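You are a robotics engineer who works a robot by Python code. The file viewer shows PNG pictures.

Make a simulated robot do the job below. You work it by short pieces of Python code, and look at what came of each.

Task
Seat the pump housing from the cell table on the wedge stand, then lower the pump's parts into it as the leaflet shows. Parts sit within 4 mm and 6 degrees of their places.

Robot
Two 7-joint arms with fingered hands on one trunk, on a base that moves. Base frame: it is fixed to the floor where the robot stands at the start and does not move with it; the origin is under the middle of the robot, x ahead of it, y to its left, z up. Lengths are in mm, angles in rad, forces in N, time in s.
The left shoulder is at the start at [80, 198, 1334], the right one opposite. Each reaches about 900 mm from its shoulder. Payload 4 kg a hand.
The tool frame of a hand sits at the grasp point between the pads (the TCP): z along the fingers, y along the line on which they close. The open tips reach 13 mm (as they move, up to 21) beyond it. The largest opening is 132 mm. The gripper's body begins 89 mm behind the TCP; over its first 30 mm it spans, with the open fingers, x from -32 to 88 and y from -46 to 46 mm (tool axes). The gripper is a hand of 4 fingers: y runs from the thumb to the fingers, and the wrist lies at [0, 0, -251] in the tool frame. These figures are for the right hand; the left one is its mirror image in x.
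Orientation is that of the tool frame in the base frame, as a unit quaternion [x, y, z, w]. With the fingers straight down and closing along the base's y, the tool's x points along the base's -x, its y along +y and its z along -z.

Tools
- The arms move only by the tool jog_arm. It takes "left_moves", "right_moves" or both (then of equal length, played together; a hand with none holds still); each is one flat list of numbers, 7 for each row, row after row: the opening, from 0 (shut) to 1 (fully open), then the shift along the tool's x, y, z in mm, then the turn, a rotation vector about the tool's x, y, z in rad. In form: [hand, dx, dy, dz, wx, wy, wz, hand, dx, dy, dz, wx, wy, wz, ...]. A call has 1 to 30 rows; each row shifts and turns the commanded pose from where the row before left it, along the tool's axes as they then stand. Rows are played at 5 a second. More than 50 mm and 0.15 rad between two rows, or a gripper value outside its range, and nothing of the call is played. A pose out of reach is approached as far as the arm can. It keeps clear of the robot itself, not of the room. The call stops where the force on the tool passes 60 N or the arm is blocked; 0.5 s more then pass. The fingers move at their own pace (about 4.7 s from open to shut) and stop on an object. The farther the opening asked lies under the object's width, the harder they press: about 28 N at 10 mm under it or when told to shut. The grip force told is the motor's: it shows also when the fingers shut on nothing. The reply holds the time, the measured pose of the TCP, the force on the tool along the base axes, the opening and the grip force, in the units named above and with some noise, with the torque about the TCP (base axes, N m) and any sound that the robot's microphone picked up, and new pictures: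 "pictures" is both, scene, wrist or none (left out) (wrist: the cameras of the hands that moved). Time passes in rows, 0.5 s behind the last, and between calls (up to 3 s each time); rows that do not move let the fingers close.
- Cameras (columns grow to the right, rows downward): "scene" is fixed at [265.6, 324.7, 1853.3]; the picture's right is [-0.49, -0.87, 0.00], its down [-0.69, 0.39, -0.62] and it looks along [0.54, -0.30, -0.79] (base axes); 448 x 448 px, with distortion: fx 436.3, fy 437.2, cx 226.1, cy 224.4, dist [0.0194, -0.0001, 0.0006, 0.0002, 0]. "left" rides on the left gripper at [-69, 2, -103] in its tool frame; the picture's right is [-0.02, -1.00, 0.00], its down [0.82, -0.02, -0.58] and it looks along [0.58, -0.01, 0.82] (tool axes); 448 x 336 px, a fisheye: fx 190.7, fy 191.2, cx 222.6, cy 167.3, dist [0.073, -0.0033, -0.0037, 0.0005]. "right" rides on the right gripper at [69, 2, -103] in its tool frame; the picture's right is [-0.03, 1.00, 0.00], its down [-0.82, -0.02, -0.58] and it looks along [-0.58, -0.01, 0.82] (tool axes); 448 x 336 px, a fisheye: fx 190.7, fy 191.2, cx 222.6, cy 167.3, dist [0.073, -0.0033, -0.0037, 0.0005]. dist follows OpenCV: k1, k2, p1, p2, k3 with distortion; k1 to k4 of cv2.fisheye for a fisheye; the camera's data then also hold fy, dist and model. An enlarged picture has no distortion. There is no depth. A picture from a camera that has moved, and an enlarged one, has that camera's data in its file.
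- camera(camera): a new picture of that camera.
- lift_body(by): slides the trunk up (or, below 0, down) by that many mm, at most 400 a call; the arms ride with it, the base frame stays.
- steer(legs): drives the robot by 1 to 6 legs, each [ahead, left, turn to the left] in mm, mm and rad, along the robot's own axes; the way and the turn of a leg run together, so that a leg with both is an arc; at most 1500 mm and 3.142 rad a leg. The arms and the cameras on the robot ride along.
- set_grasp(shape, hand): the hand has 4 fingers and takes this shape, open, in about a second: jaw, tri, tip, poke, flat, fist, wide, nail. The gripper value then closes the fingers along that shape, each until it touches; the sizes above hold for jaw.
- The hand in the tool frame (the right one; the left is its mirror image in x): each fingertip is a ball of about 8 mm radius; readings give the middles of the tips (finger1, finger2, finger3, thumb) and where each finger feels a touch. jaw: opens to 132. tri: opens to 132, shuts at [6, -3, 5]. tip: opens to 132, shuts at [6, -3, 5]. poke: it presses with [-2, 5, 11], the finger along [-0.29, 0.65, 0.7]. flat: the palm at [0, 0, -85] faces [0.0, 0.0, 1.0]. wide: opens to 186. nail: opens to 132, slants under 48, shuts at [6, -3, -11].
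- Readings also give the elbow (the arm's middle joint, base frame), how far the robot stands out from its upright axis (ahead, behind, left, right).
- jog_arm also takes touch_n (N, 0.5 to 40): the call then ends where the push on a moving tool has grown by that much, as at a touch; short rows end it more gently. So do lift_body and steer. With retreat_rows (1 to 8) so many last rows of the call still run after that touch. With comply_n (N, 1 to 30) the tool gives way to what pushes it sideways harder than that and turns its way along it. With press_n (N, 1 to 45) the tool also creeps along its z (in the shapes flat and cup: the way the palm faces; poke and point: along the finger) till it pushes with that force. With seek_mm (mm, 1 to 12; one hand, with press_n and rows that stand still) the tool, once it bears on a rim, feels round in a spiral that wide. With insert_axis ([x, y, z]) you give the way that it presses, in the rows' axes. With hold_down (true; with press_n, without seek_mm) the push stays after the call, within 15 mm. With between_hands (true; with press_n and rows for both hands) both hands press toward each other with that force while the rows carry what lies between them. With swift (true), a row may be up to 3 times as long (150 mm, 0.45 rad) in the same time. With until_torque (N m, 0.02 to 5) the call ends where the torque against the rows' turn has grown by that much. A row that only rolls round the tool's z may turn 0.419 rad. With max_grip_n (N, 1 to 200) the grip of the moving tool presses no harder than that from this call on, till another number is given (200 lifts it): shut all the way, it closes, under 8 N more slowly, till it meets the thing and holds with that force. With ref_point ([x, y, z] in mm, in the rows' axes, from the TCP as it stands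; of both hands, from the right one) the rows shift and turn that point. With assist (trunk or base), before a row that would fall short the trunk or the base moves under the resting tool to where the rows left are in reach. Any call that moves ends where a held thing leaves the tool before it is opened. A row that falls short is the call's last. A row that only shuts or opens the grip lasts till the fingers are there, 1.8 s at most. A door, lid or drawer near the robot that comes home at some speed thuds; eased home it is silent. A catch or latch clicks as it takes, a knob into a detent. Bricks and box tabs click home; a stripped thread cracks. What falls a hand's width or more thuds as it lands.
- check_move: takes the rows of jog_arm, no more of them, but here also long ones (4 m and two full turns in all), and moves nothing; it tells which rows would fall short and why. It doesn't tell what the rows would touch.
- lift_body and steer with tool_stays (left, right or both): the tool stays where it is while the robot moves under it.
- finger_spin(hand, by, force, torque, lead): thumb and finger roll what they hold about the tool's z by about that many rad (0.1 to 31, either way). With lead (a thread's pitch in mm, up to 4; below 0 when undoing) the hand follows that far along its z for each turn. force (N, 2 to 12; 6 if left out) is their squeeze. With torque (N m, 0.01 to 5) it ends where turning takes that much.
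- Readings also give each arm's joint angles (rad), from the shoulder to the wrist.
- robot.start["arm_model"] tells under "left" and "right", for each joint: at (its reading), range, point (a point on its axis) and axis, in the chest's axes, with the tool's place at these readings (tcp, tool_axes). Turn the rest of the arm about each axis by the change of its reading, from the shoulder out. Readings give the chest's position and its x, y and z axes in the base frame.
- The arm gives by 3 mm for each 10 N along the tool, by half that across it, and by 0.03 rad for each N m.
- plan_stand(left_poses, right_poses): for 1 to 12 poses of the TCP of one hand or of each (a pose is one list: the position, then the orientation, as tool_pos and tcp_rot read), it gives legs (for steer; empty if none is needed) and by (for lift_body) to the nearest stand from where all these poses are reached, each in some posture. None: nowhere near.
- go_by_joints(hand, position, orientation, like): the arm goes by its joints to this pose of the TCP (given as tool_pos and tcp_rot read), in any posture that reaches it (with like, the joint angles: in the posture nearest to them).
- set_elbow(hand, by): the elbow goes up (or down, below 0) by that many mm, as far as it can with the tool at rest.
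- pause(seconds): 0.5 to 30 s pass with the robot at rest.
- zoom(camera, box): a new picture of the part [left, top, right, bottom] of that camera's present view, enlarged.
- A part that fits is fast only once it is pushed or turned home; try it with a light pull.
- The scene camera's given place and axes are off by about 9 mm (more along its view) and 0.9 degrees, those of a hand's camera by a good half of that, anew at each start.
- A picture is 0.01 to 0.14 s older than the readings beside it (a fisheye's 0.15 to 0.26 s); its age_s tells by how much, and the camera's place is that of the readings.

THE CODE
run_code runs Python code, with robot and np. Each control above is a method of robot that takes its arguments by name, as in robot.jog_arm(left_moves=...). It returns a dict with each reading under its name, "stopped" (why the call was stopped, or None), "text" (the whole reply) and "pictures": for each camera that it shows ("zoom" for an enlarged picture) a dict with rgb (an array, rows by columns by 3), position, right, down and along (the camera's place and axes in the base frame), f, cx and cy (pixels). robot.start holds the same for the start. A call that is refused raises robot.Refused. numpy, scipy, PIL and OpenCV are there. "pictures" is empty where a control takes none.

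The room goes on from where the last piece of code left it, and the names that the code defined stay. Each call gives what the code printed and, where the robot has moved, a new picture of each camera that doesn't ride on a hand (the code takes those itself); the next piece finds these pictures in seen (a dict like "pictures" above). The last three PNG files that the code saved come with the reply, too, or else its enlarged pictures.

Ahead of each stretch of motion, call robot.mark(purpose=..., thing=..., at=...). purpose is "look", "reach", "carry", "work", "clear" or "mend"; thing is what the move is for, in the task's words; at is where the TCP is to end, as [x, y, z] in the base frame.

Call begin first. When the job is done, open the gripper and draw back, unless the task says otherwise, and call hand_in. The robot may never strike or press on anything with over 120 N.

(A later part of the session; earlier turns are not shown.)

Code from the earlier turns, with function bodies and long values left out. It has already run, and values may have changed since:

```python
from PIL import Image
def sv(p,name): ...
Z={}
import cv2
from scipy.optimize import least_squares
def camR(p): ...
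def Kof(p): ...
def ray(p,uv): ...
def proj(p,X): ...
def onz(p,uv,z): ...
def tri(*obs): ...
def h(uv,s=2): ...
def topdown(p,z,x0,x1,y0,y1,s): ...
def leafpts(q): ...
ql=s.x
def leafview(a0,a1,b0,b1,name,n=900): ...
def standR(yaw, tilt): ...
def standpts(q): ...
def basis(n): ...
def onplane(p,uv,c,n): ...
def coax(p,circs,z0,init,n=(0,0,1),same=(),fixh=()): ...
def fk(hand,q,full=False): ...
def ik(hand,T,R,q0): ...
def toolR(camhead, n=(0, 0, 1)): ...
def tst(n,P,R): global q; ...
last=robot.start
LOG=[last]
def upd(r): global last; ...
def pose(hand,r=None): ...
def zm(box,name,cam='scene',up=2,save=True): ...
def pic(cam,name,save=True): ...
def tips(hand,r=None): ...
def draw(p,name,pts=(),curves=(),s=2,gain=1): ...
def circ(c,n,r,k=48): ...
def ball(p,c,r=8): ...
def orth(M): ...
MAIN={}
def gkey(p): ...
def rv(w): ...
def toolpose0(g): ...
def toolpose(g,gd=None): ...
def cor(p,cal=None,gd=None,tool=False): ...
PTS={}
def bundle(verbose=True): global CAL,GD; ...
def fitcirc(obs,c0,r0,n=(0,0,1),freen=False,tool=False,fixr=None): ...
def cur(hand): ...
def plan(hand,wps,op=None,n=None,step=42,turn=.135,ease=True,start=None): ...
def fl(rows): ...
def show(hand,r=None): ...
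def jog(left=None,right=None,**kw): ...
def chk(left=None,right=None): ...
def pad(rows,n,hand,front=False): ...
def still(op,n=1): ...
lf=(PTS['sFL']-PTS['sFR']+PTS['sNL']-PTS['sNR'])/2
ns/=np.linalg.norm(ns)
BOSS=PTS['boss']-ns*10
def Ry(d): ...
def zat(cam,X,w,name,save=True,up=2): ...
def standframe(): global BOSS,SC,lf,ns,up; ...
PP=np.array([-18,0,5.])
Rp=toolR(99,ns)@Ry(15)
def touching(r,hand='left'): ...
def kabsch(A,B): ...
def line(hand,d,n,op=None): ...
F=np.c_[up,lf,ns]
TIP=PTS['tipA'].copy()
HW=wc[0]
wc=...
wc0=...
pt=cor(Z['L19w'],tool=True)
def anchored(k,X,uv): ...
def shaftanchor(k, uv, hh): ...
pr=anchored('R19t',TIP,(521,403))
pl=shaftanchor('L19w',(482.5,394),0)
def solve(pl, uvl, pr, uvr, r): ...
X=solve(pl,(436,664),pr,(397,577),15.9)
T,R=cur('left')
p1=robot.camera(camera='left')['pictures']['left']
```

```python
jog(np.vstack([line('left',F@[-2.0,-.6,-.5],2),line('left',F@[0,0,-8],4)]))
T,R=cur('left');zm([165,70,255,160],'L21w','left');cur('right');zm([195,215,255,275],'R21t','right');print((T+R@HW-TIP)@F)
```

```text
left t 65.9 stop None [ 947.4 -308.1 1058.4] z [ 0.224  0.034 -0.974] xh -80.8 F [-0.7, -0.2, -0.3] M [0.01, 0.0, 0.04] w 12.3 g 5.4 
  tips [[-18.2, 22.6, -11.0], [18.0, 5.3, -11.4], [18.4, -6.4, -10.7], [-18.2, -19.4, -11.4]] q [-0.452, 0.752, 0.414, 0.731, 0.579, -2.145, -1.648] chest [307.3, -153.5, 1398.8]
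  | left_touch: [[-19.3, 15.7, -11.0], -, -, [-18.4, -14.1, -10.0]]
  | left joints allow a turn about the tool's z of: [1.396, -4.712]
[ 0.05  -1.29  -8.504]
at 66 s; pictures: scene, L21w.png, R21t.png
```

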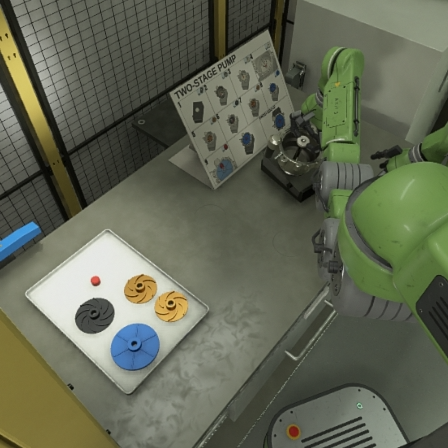

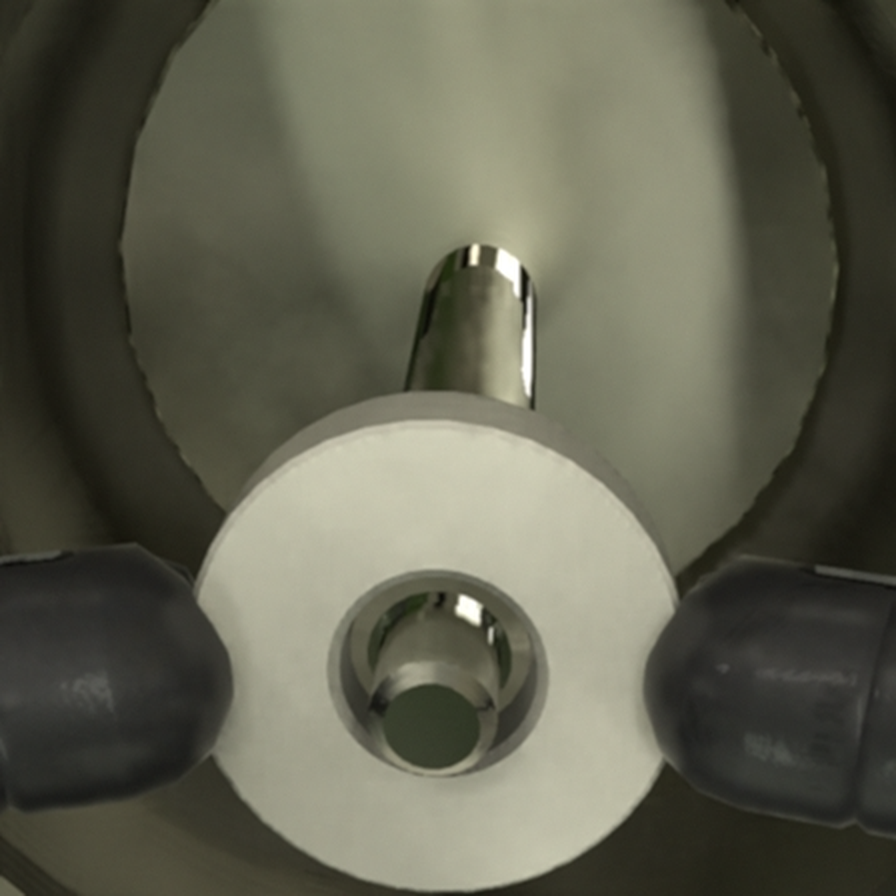

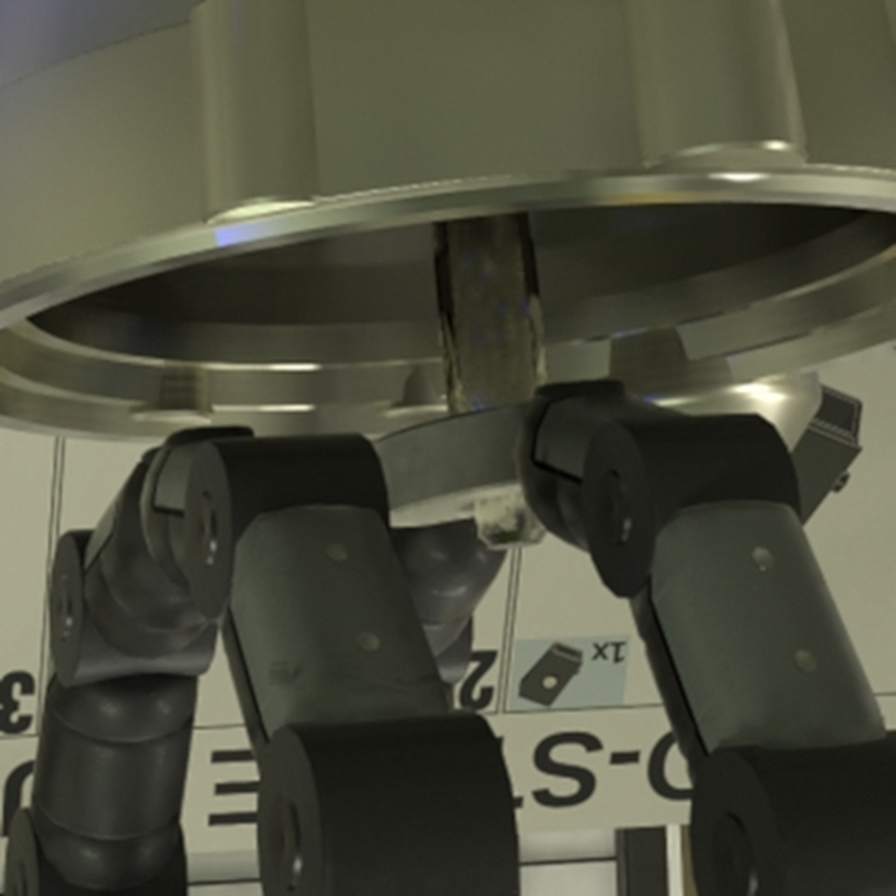

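```python
HW=np.array([-18.7,.9,-10.3]);T,R=cur('left');X0=T+R@HW;print((X0-BOSS)@F)
R1_=R@Ry(12);R2_=R@Ry(25)
ra=plan('left',[(X0-ns*12-R1_@HW,R1_)],n=5,ease=False);rb=plan('left',[(X0-ns*28-R2_@HW,R2_)],n=5,ease=False,start=plan.poses[-1])
t=robot.check_move(left_moves=fl(np.vstack([ra,rb])))['text'];print(t)
if t.startswith('every'):
    jog(ra,touch_n=3)
    T,R=cur('left');zm([150,30,290,170],'L22w','left');cur('right');zm([165,190,285,310],'R22p','right');print((T+R@HW-BOSS)@F)
```

```text
[  0.824   3.189 104.441]
every row is in reach
left fingertips at the last pose, as now bent (base frame): [[928.0, -291.0, 1038.0], [945.0, -322.0, 1056.0], [957.0, -320.0, 1059.0], [968.0, -285.0, 1047.0]]
left t 67.3 stop None [ 950.7 -309.1 1051.6] z [ 0.252 -0.165 -0.953] xh -83.5 F [-1.0, -1.0, 0.1] M [-0.02, 0.0, 0.01] w 12.3 g 4.4 
  tips [[-18.2, 22.6, -11.0], [18.0, 5.3, -11.4], [18.4, -6.4, -10.7], [-18.2, -19.9, -9.9]] q [-0.387, 0.585, 0.48, 0.902, 0.686, -2.039, -1.756] chest [305.2, -153.1, 1397.5]
  | left_touch: [[-19.6, 15.6, -9.9], -, -, [-18.3, -13.2, -9.7]]
  | left joints allow a turn about the tool's z of: [1.222, -4.887]
[ 0.792  3.684 93.445]
at 67 s; pictures: scene, L22w.png, R22p.png
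```

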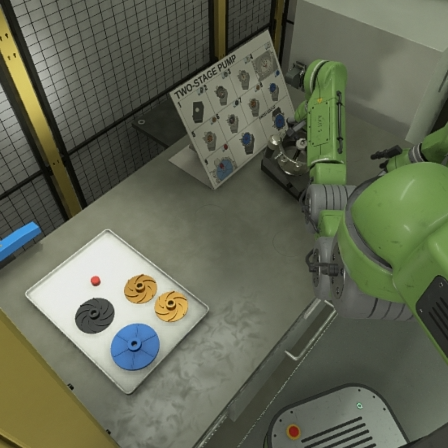

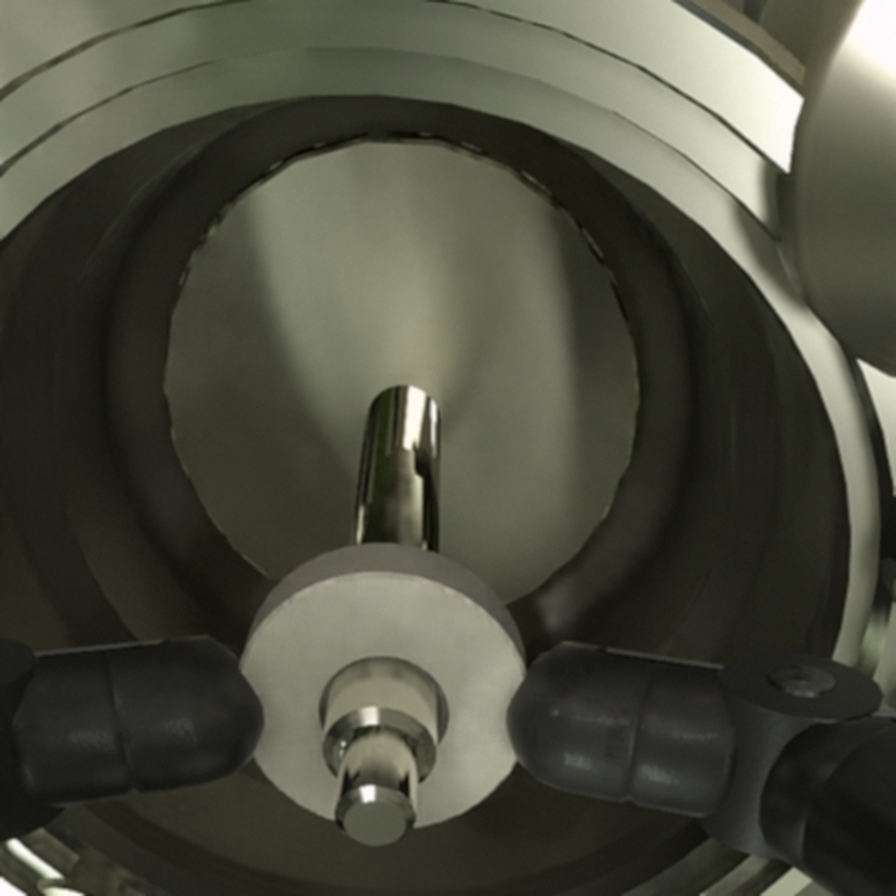

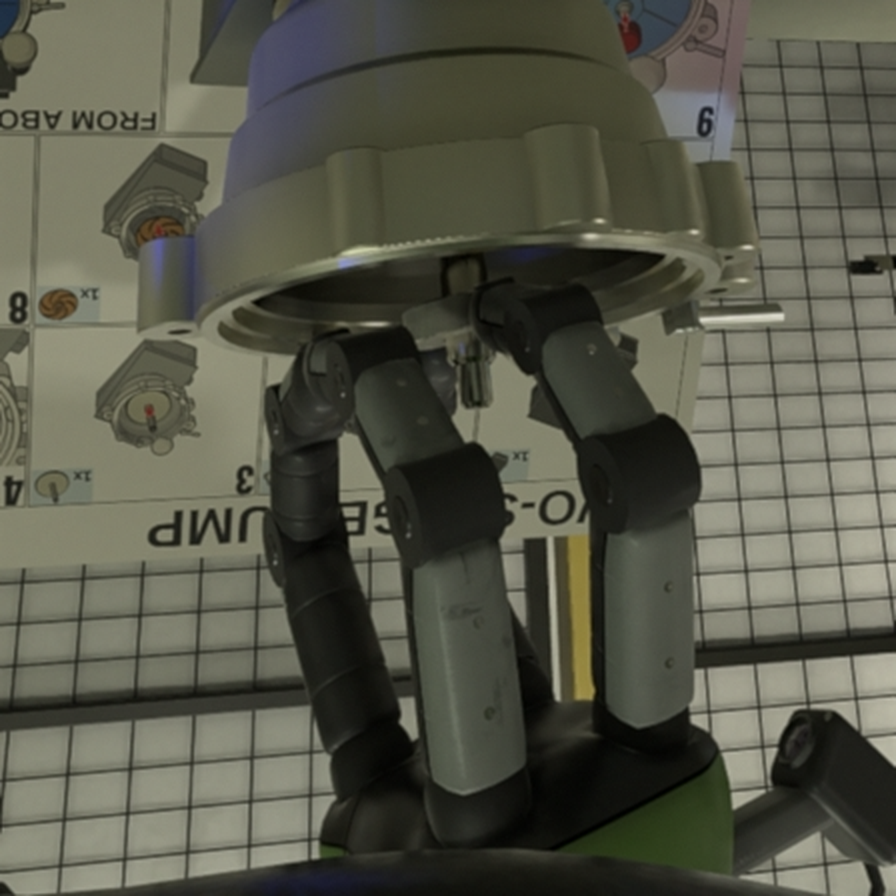

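```python
X1=T+R@HW
jog(plan('left',[(X1-ns*17-lf*.4-R2_@HW,R2_)],n=5,ease=False),touch_n=3)
T,R=cur('left');pic('left','L23');zm([150,30,290,170],'L23w','left');cur('right');zm([165,190,285,310],'R23p','right');print((T+R@HW-BOSS)@F)
```

```text
left t 68.7 stop None [ 952.7 -309.9 1039.8] z [ 0.275 -0.393 -0.878] xh -87.1 F [-1.3, -1.2, 1.8] M [0.04, 0.01, 0.02] w 12.4 g 5.1 
  tips [[-18.2, 22.6, -11.0], [18.0, 5.3, -11.4], [18.4, -6.4, -10.7], [-18.2, -19.9, -9.9]] q [-0.298, 0.443, 0.485, 1.051, 0.812, -1.852, -1.929] chest [305.1, -152.9, 1397.5]
  | left_touch: [[-19.1, 16.9, -11.1], -, -, [-17.9, -14.3, -9.9]]
  | left joints allow a turn about the tool's z of: [1.047, -5.061]
[ 0.611  3.416 76.766]
at 69 s; pictures: scene, L23.png, L23w.png, R23p.png
```

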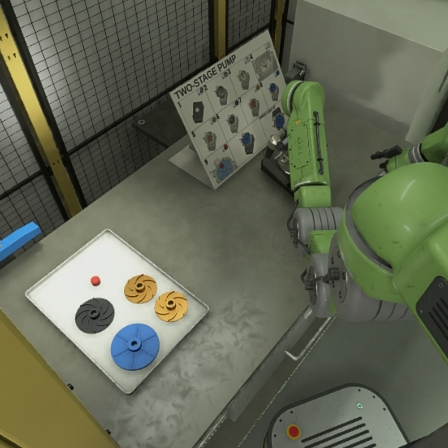

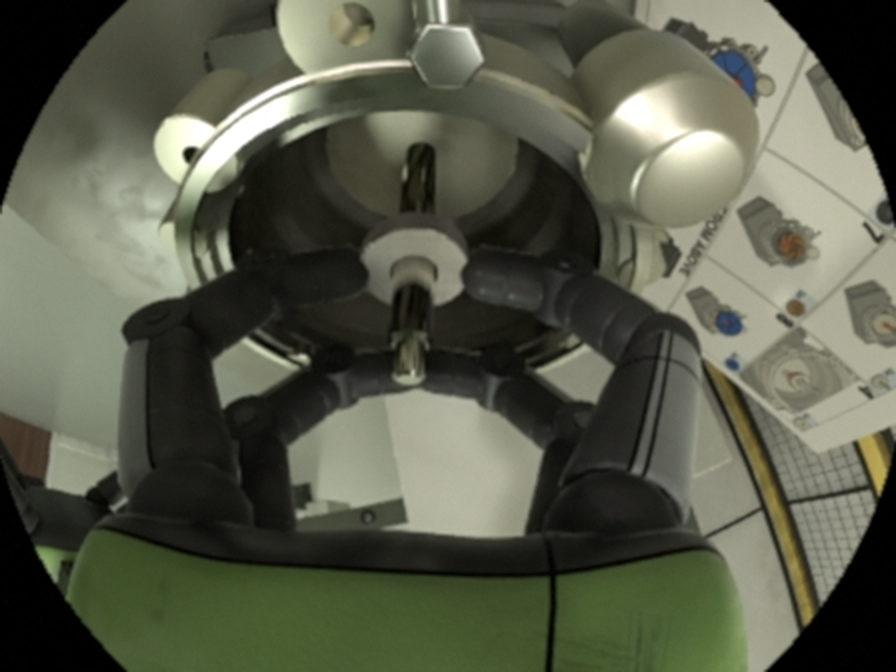

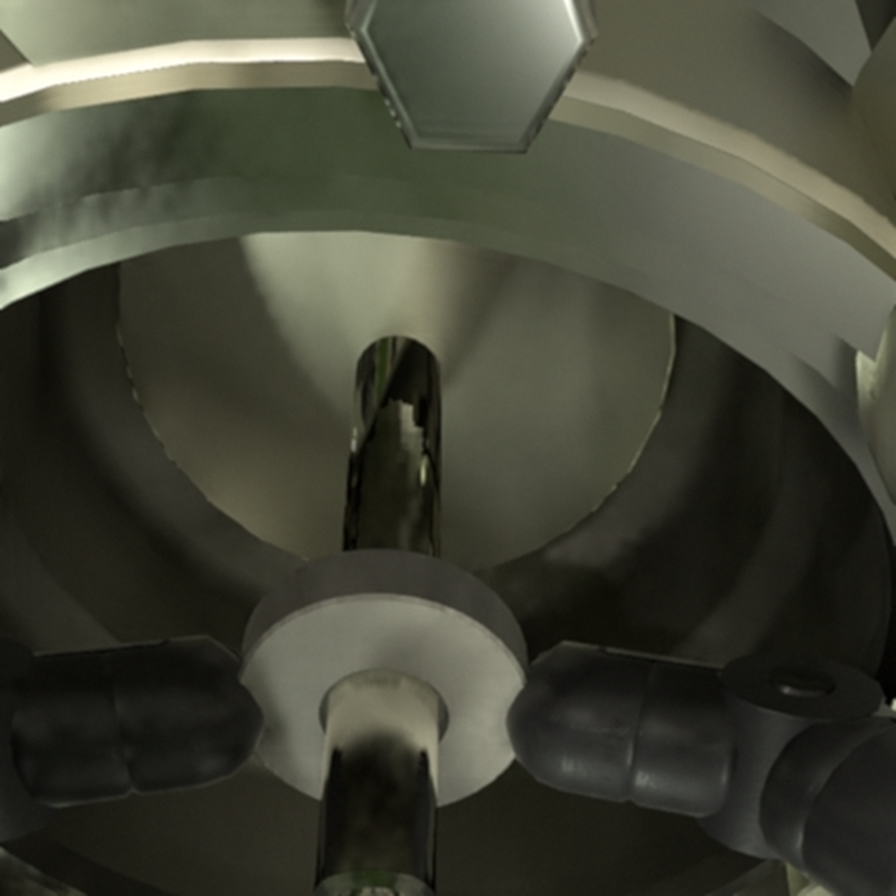

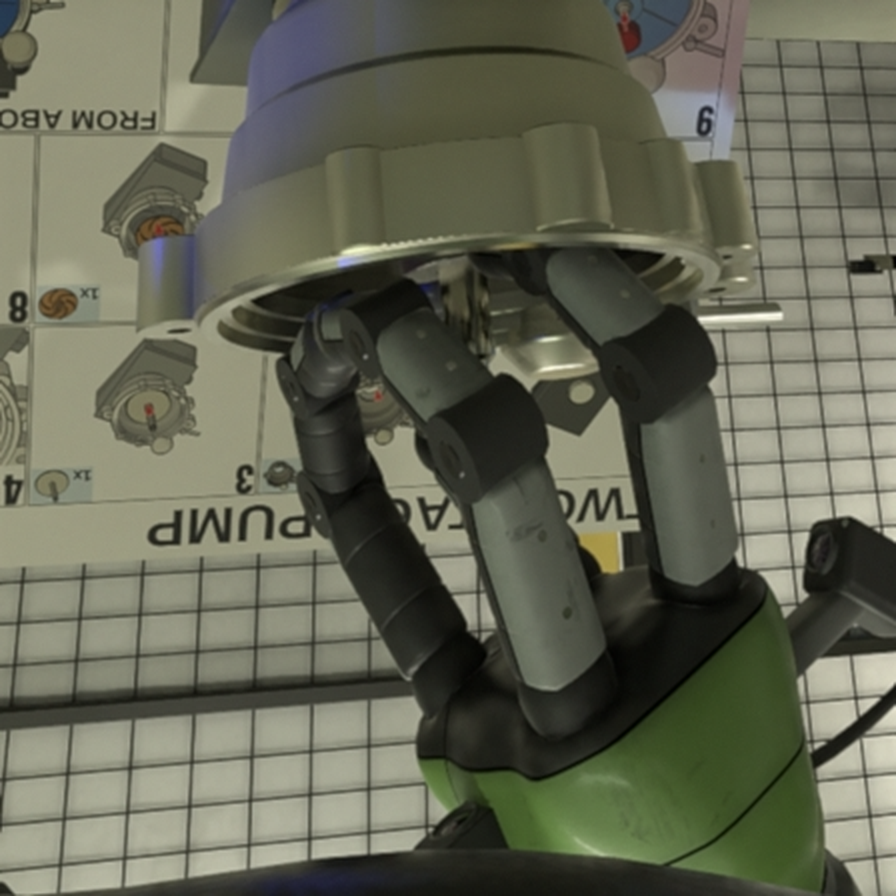

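```python
X1=T+R@HW
robot.mark(purpose='clear',thing='white washer',at=fl(X1+ns*62-Rp@HW))
r=jog(np.vstack([line('left',ns*1.5,1,op=.265),still(.265)]))
zm([150,30,290,170],'L24w','left')
```

```text
left t 69.6 stop None [ 952.6 -308.5 1040.3] z [ 0.275 -0.393 -0.878] xh -87.1 F [-0.3, 0.3, 2.4] M [0.0, 0.03, 0.02] w 17.4 g 0.1 
  tips [[-17.8, 23.9, -11.0], [17.6, 9.9, -11.1], [17.6, -8.8, -10.7], [-18.1, -22.8, -11.2]] q [-0.298, 0.438, 0.49, 1.056, 0.815, -1.859, -1.923] chest [306.0, -151.7, 1397.9]
  | left_touch: [[-20.0, 57.7, -24.2], -, -, [-19.7, -56.0, -22.8]]
  | left joints allow a turn about the tool's z of: [1.047, -5.061]
at 70 s; pictures: scene, L24w.png
```

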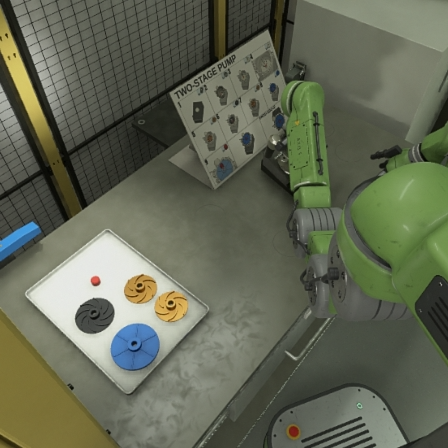

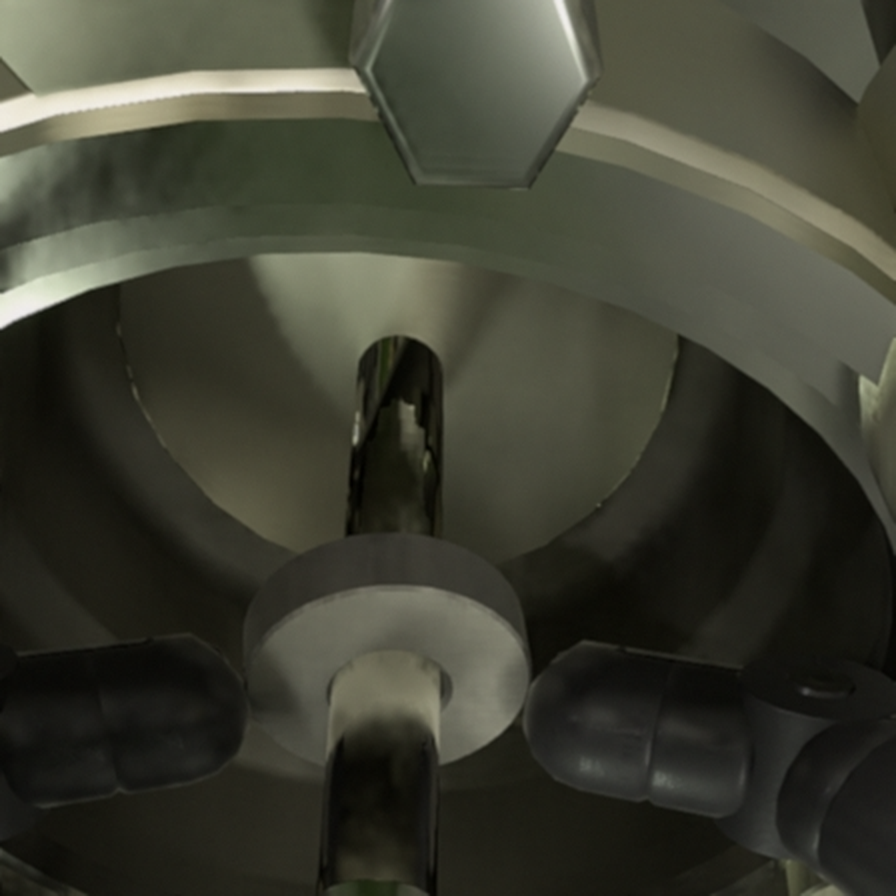

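```python
T,R=cur('left');X1=T+R@HW
jog(plan('left',[(T+ns*14,None),(X1+ns*60-Rp@HW,Rp)],step=16))
T,R=cur('left');zm([150,30,290,170],'L25w','left');cur('right');zm([165,190,285,310],'R25p','right');zm([255,110,340,195],'S25p');print((T+R@HW-BOSS)@F)
```

```text
left t 71.3 stop None [ 938.9 -310.3 1097.8] z [ 0.251 -0.223 -0.942] xh -84.3 F [0.3, 0.3, -0.6] M [-0.05, 0.01, -0.02] w 37.5 g 2.3 
  tips [[-18.3, 28.3, -11.8], [18.0, 25.0, -11.4], [17.6, -24.3, -12.1], [-17.3, -25.6, -10.9]] q [-0.379, 0.536, 0.606, 0.942, 0.813, -2.169, -1.681] chest [306.1, -152.1, 1397.9]
  | left joints allow a turn about the tool's z of: [1.396, -4.887]
[  0.912   3.937 138.406]
at 71 s; pictures: scene, L25w.png, R25p.png, S25p.png
```

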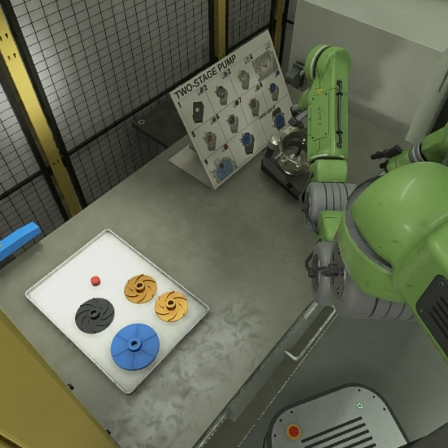

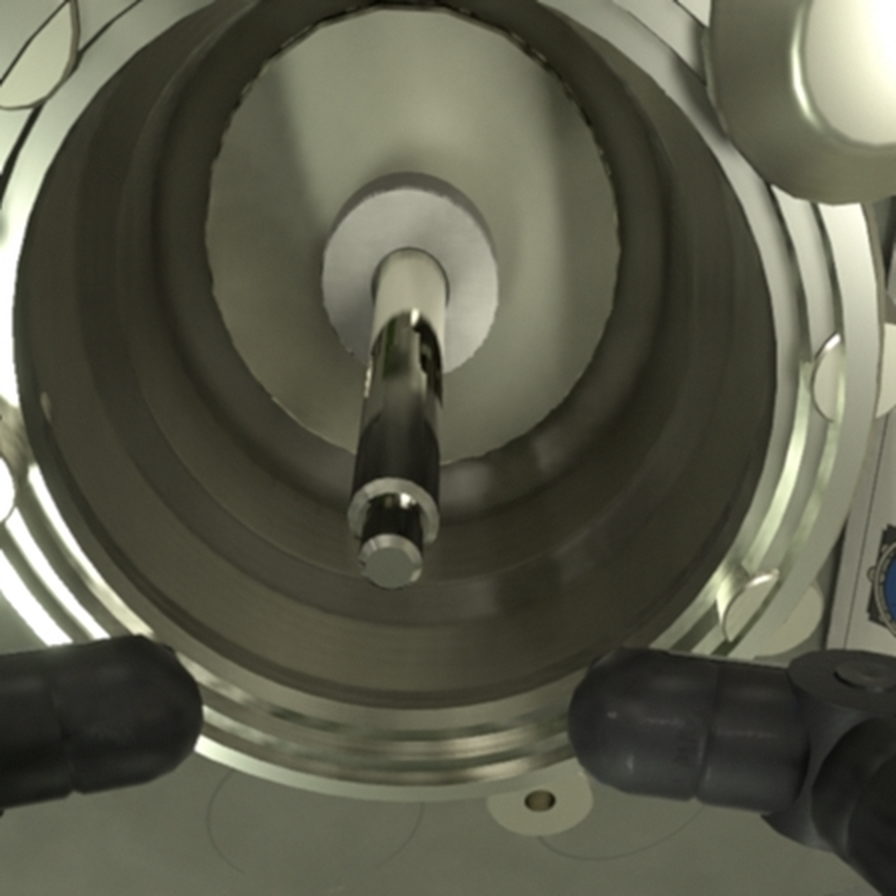

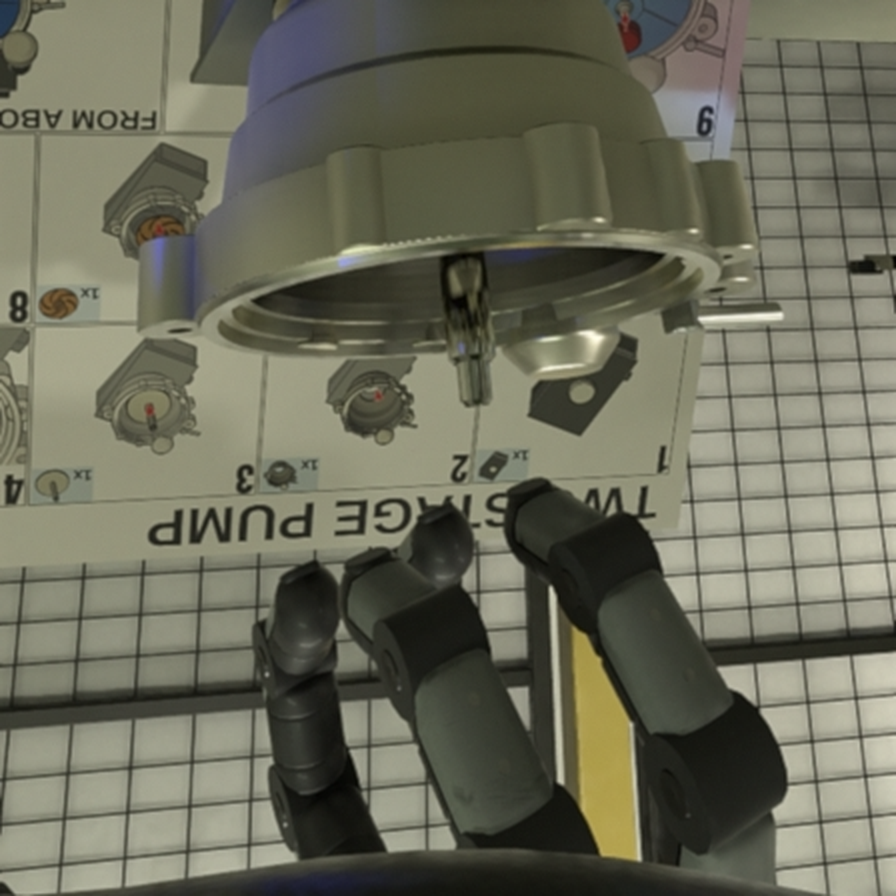

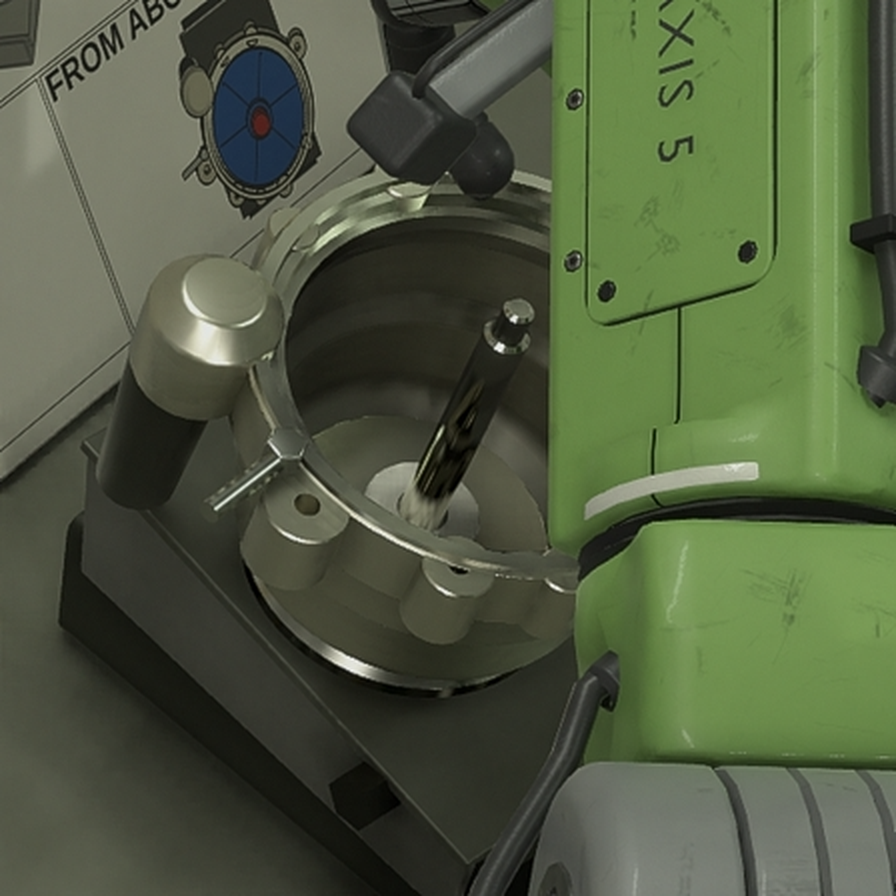

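```python
p=cor(Z['leaf']);corn=np.array([(36,192),(298,26),(376,263),(157,446)],float)
s=least_squares(lambda q:np.r_[(proj(p,leafpts(q))-corn).ravel(),(PTS['lfcap']-q[3:6])@rv(q[:3])[:,2]],ql);ql2=s.x;RL2=rv(ql2[:3]);W,H=ql2[6:8]
def leafcam(cam,ac,bc,half,name,w=56):
    X=ql2[3:6]+ac*RL2[:,0]+bc*RL2[:,1];pz=cor(zat(cam,X,w,'_l',False));sc=2*half/600
    A,B=np.meshgrid(np.arange(-half,half,sc)[:600],np.arange(half,-half,-sc)[:600]);P=X+A.reshape(-1,1)*RL2[:,0]+B.reshape(-1,1)*RL2[:,1]
    uv=proj(pz,P).reshape(*A.shape,2).astype(np.float32);im=cv2.remap(np.asarray(pz['rgb']),uv[...,0],uv[...,1],cv2.INTER_CUBIC)
    return np.clip(im*1.5,0,255).astype(np.uint8)
ims=[leafcam('left',W*x/1200,H*(1-y/863),26,'') for x,y in((166,468),(452,463),(740,460),(520,678))]
Image.fromarray(np.vstack([np.hstack(ims[:2]),np.hstack(ims[2:])])).save('lp.png')
ims=[leafcam('scene',W*x/1200,H*(1-y/863),26,'') for x,y in((166,468),(452,463),(740,460),(520,678))]
Image.fromarray(np.vstack([np.hstack(ims[:2]),np.hstack(ims[2:])])).save('lp2.png')
ims=[topdown(cor(Z[k]),z,PTS[n][0]-60,PTS[n][0]+60,PTS[n][1]-60,PTS[n][1]+60,.25)[:480,:480] for k,n,z in(('imp','imp1',912.5),('imp','imp2',912.5),('L8d','dif',911),('cover','cover',913))]
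ims[2]=np.clip(ims[2]*2.2,0,255).astype(np.uint8)
Image.fromarray(np.vstack([np.hstack(ims[:2]),np.hstack(ims[2:])])).save('tp.png')
print('washer',(fitcirc([('L25w',[(410,186),(322,275),(498,275),(345,342),(475,347),(350,210),(470,210)])],BOSS+ns*25,15.7,n=ns,fixr=15.7)[0]-BOSS)@F)
```

```text
washer [-0.145  4.198 24.174]
at 71 s; pictures: lp.png, lp2.png, tp.png
```

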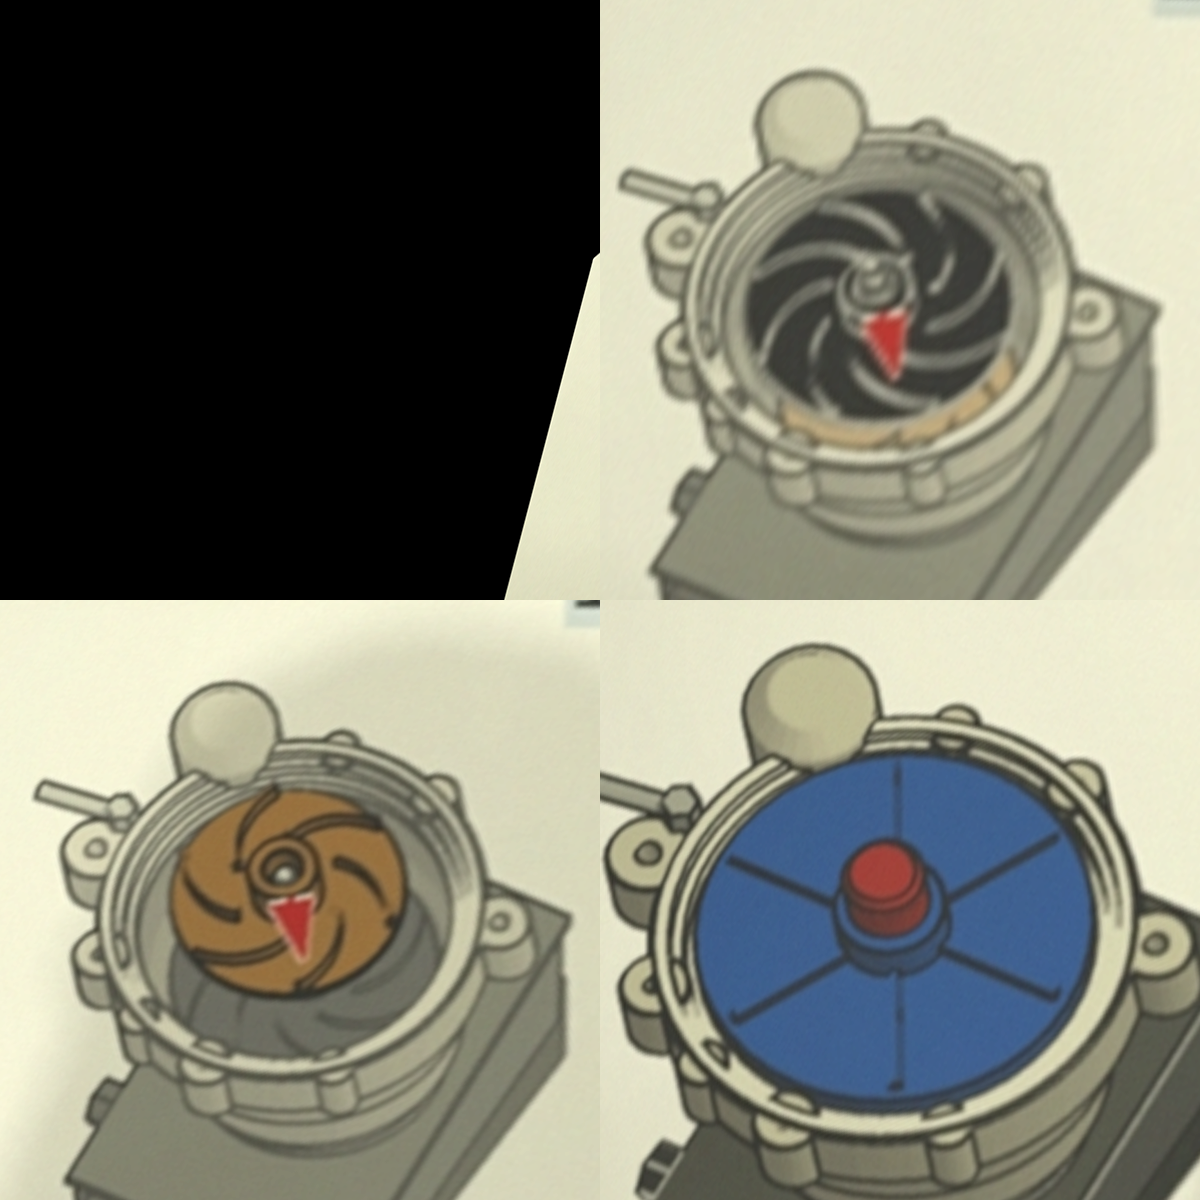

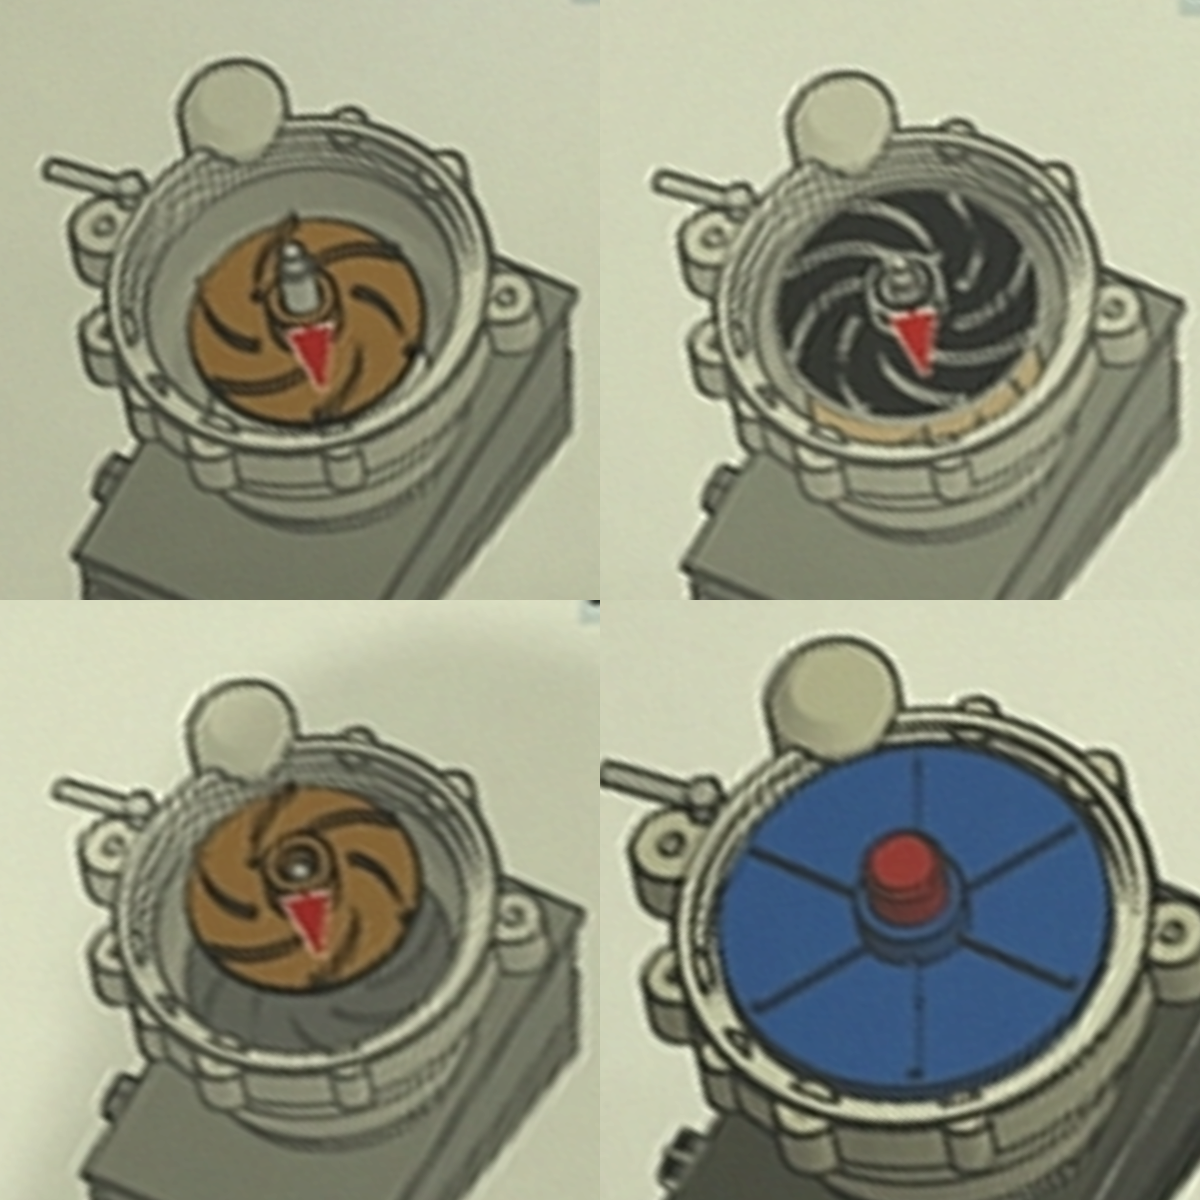

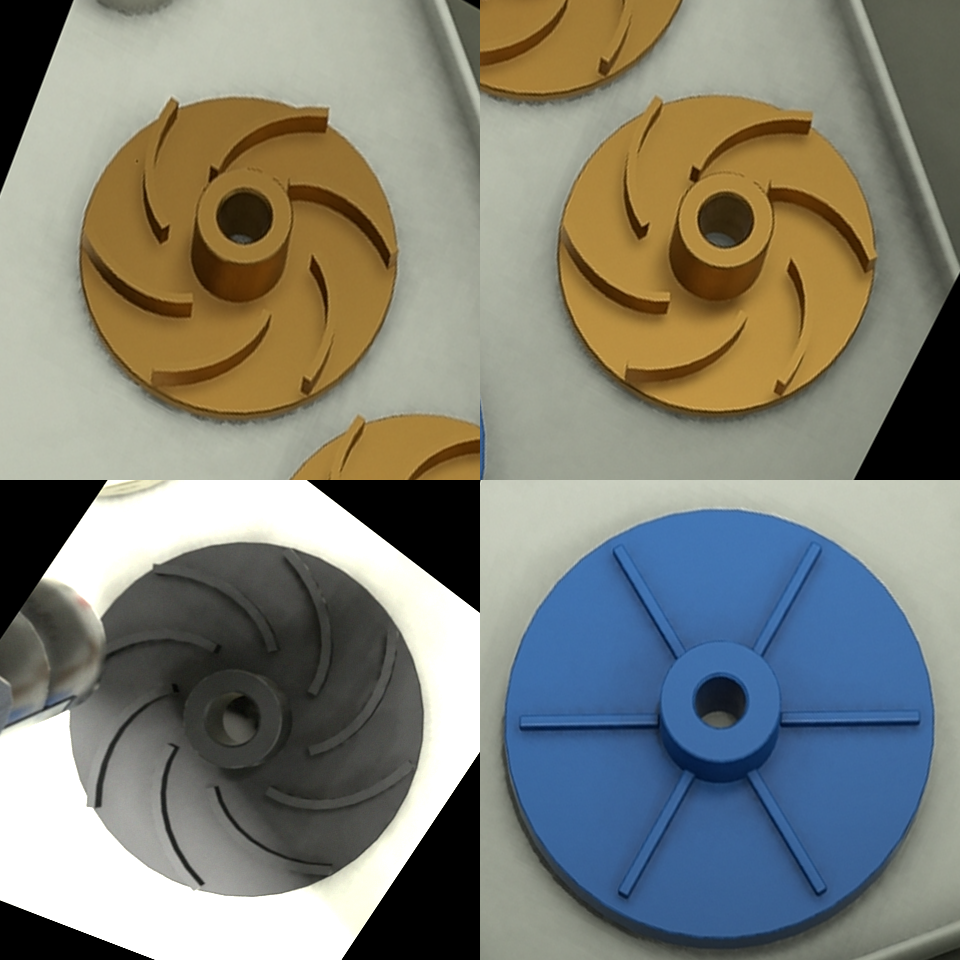

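```python
Rg=toolR(134)@Ry(18);G=np.r_[PTS['imp1'][:2],917.7]
Rm=toolR(115,ns+[0,0,1])@Ry(17)
rl=plan('left',[(np.array([925,-130,1100])-Rm@PP,Rm),(G+[15,-60,85]-Rg@PP,Rg),(G+[0,0,28]-Rg@PP,Rg)],op=.29)
r2=plan('left',[(G-Rg@PP,Rg)],op=.29,start=plan.poses[-1])
t=robot.check_move(left_moves=fl(np.vstack([rl,r2])))['text'];print(len(rl),t)
if t.startswith('every'):
    robot.mark(purpose='reach',thing='first impeller',at=fl(G-Rg@PP))
    upd(robot.set_grasp(shape='tri',hand='left'))
    jog(rl,max_grip_n=22);T,R=cur('left');zm([140,0,290,150],'L26','left');print(T+R@PP-G)
    draw(cor(Z['L26']),'o',curves=[circ(PTS['imp1'],(0,0,1),12),circ(PTS['imp1'],(0,0,1),7)]+[circ(np.r_[G[:2],912.5]+Rg[:,1]*y,(0,0,1),6,20) for y in(27,-27,18,-18)])
```

```text
15 every row is in reach
left fingertips at the last pose, as now bent (base frame): [[818.0, 232.0, 932.0], [844.0, 210.0, 943.0], [878.0, 243.0, 944.0], [856.0, 269.0, 932.0]]
left t 76.4 stop None [852.5 235.3 955.9] z [ 0.215 -0.221 -0.951] xh -46.5 F [0.2, 0.2, 0.8] M [0.0, 0.04, 0.0] w 38.0 g 0.0 
  tips [[-18.1, 26.8, 5.1], [18.4, 27.4, 5.1], [18.5, -26.8, 4.8], [-17.7, -27.4, 6.7]] q [0.78, 0.127, 0.604, 1.178, 1.18, -2.327, -2.032] chest [305.4, -149.6, 1396.8]
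  | left joints allow a turn about the tool's z of: [1.047, -5.411]
[ 3.605  0.807 27.982]
at 76 s; pictures: scene, L26.png, o.png
```

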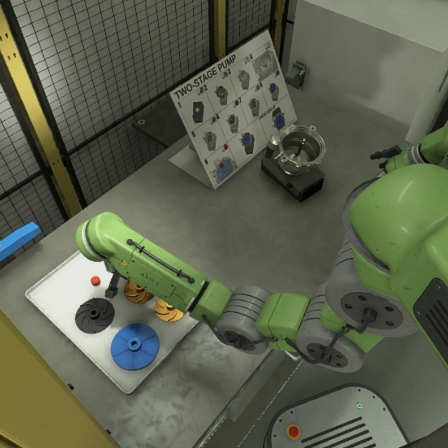

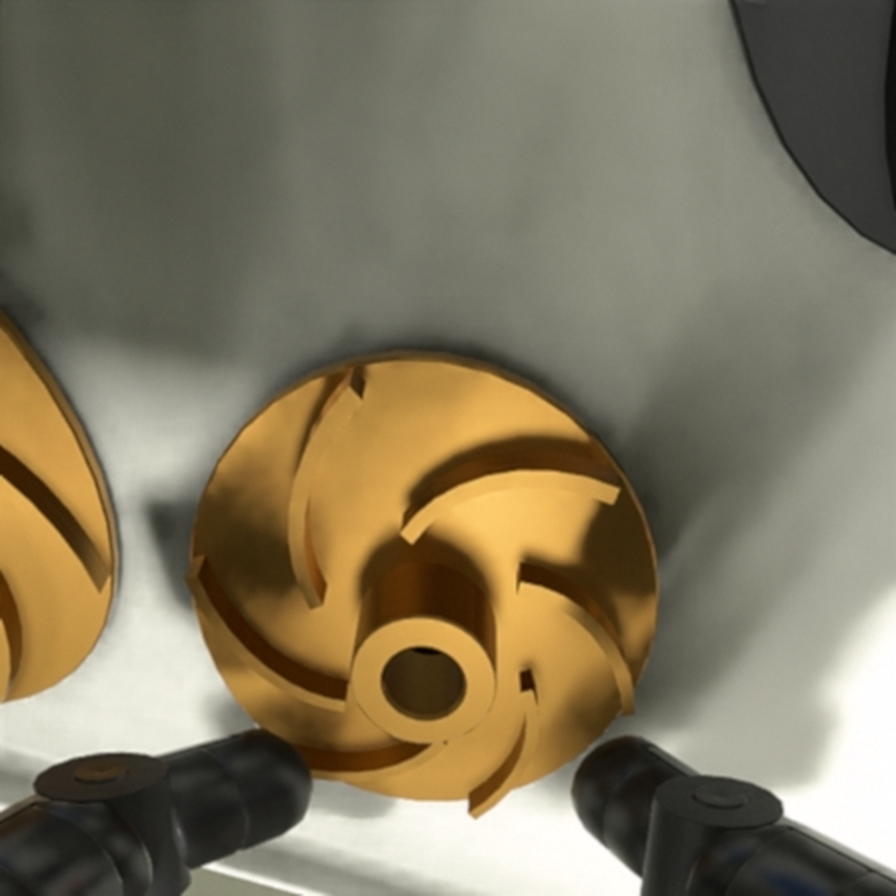

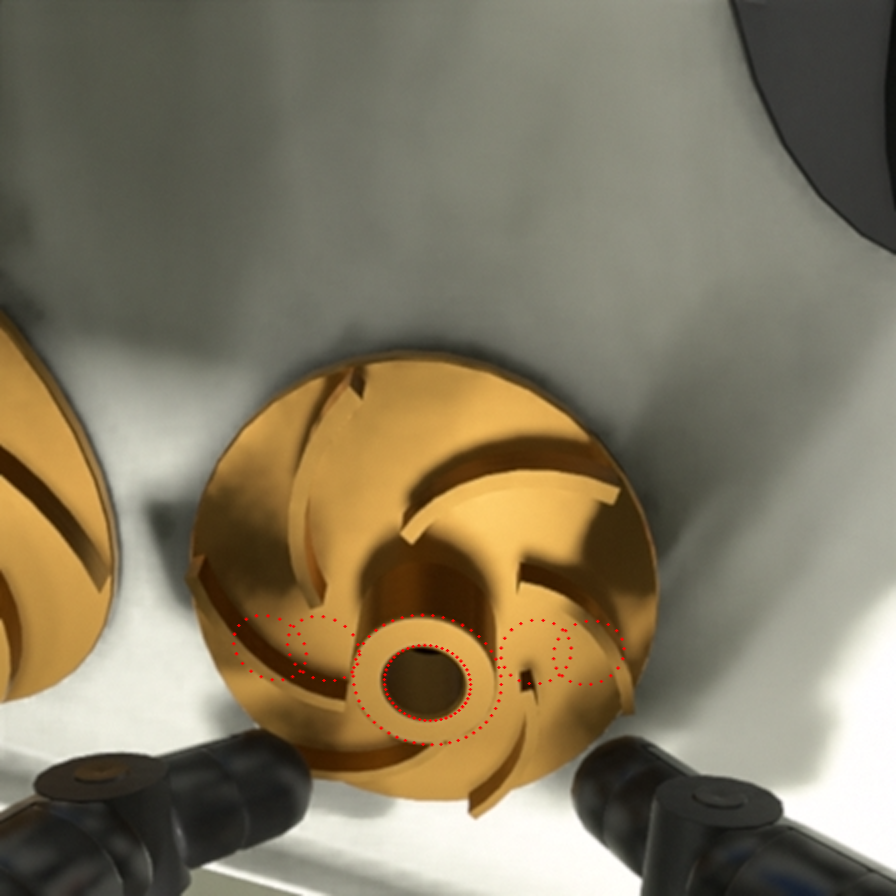

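```python
def hubpos(k,uv,z): return onz(cor(Z[k]),h(uv),z)
G=np.r_[(PTS['imp1'][:2]+hubpos('L26',(424,683),922)[:2])/2,917.7];print(G)
jog(plan('left',[(G+[0,0,12]-R@PP,None),(G-R@PP,None)],op=.25,step=9))
T,R=cur('left');zm([140,30,290,180],'L27','left');print(T+R@PP-G)
```

```text
[837.066 246.268 917.7  ]
left t 77.7 stop None [848.3 233.7 930.8] z [ 0.215 -0.221 -0.951] xh -46.3 F [-1.5, -0.7, 7.8] M [-0.02, 0.17, 0.02] w 33.2 g 0.1 
  tips [[-17.7, 23.3, 4.2], [18.1, 24.0, 5.0], [18.0, -23.8, 4.6], [-17.5, -23.7, 5.1]] q [0.784, 0.129, 0.539, 1.182, 1.114, -2.232, -2.108] chest [303.9, -151.5, 1396.7]
  | left_touch: [[-14.2, 21.8, 14.0], -, -, [-22.8, -29.7, 11.2]]
  | left joints allow a turn about the tool's z of: [0.873, -5.411]
[ 0.216 -1.386  2.929]
at 78 s; pictures: scene, L27.png
```

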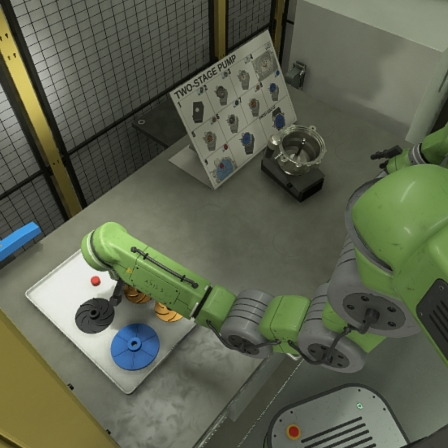

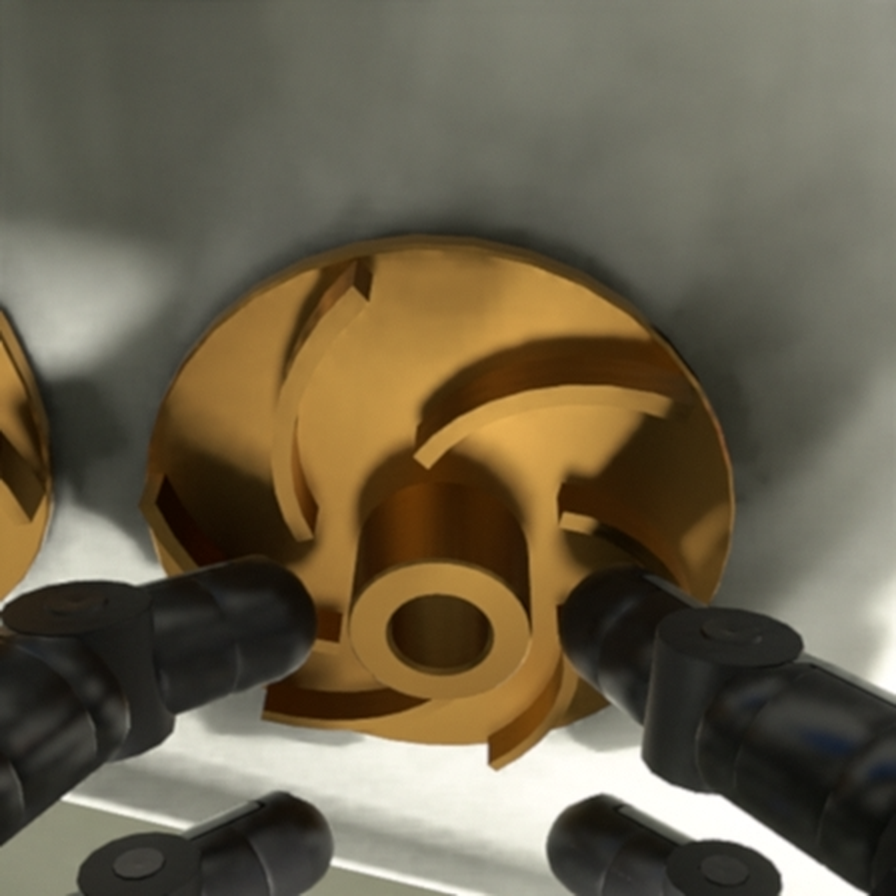

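```python
Hc=hubpos('L27',(440,633),922);d=Hc-(T+R@PP);print(d)
rows=np.vstack([line('left',[d[0],d[1],1.7],1),still(.08),still(.08,2)])
jog(rows);T,R=cur('left');zm([140,30,290,180],'L28','left');print(T+R@PP-G)
```

```text
[0.56  0.316 1.371]
left t 79.7 stop None [847.7 234.2 929.1] z [ 0.214 -0.222 -0.951] xh -46.1 F [0.4, 0.4, 0.1] M [0.0, 0.0, -0.01] w 18.9 g 22.2 
  tips [[-17.6, 16.3, 4.0], [18.2, 5.8, 0.6], [18.4, -3.7, -0.1], [-18.1, -15.0, 3.9]] q [0.785, 0.126, 0.538, 1.185, 1.114, -2.229, -2.11] chest [306.8, -148.6, 1397.4]
  | left_mean force: [0.05, 0.1, 0.04]
  | left_touch: [[-18.5, 11.6, 3.8], -, -, [-18.5, -11.2, 4.4]]
  | right_mean force: [0.25, 0.12, 0.11]
  | left joints allow a turn about the tool's z of: [0.873, -5.411]
[-0.22  -0.592  0.763]
at 80 s; pictures: scene, L28.png
```

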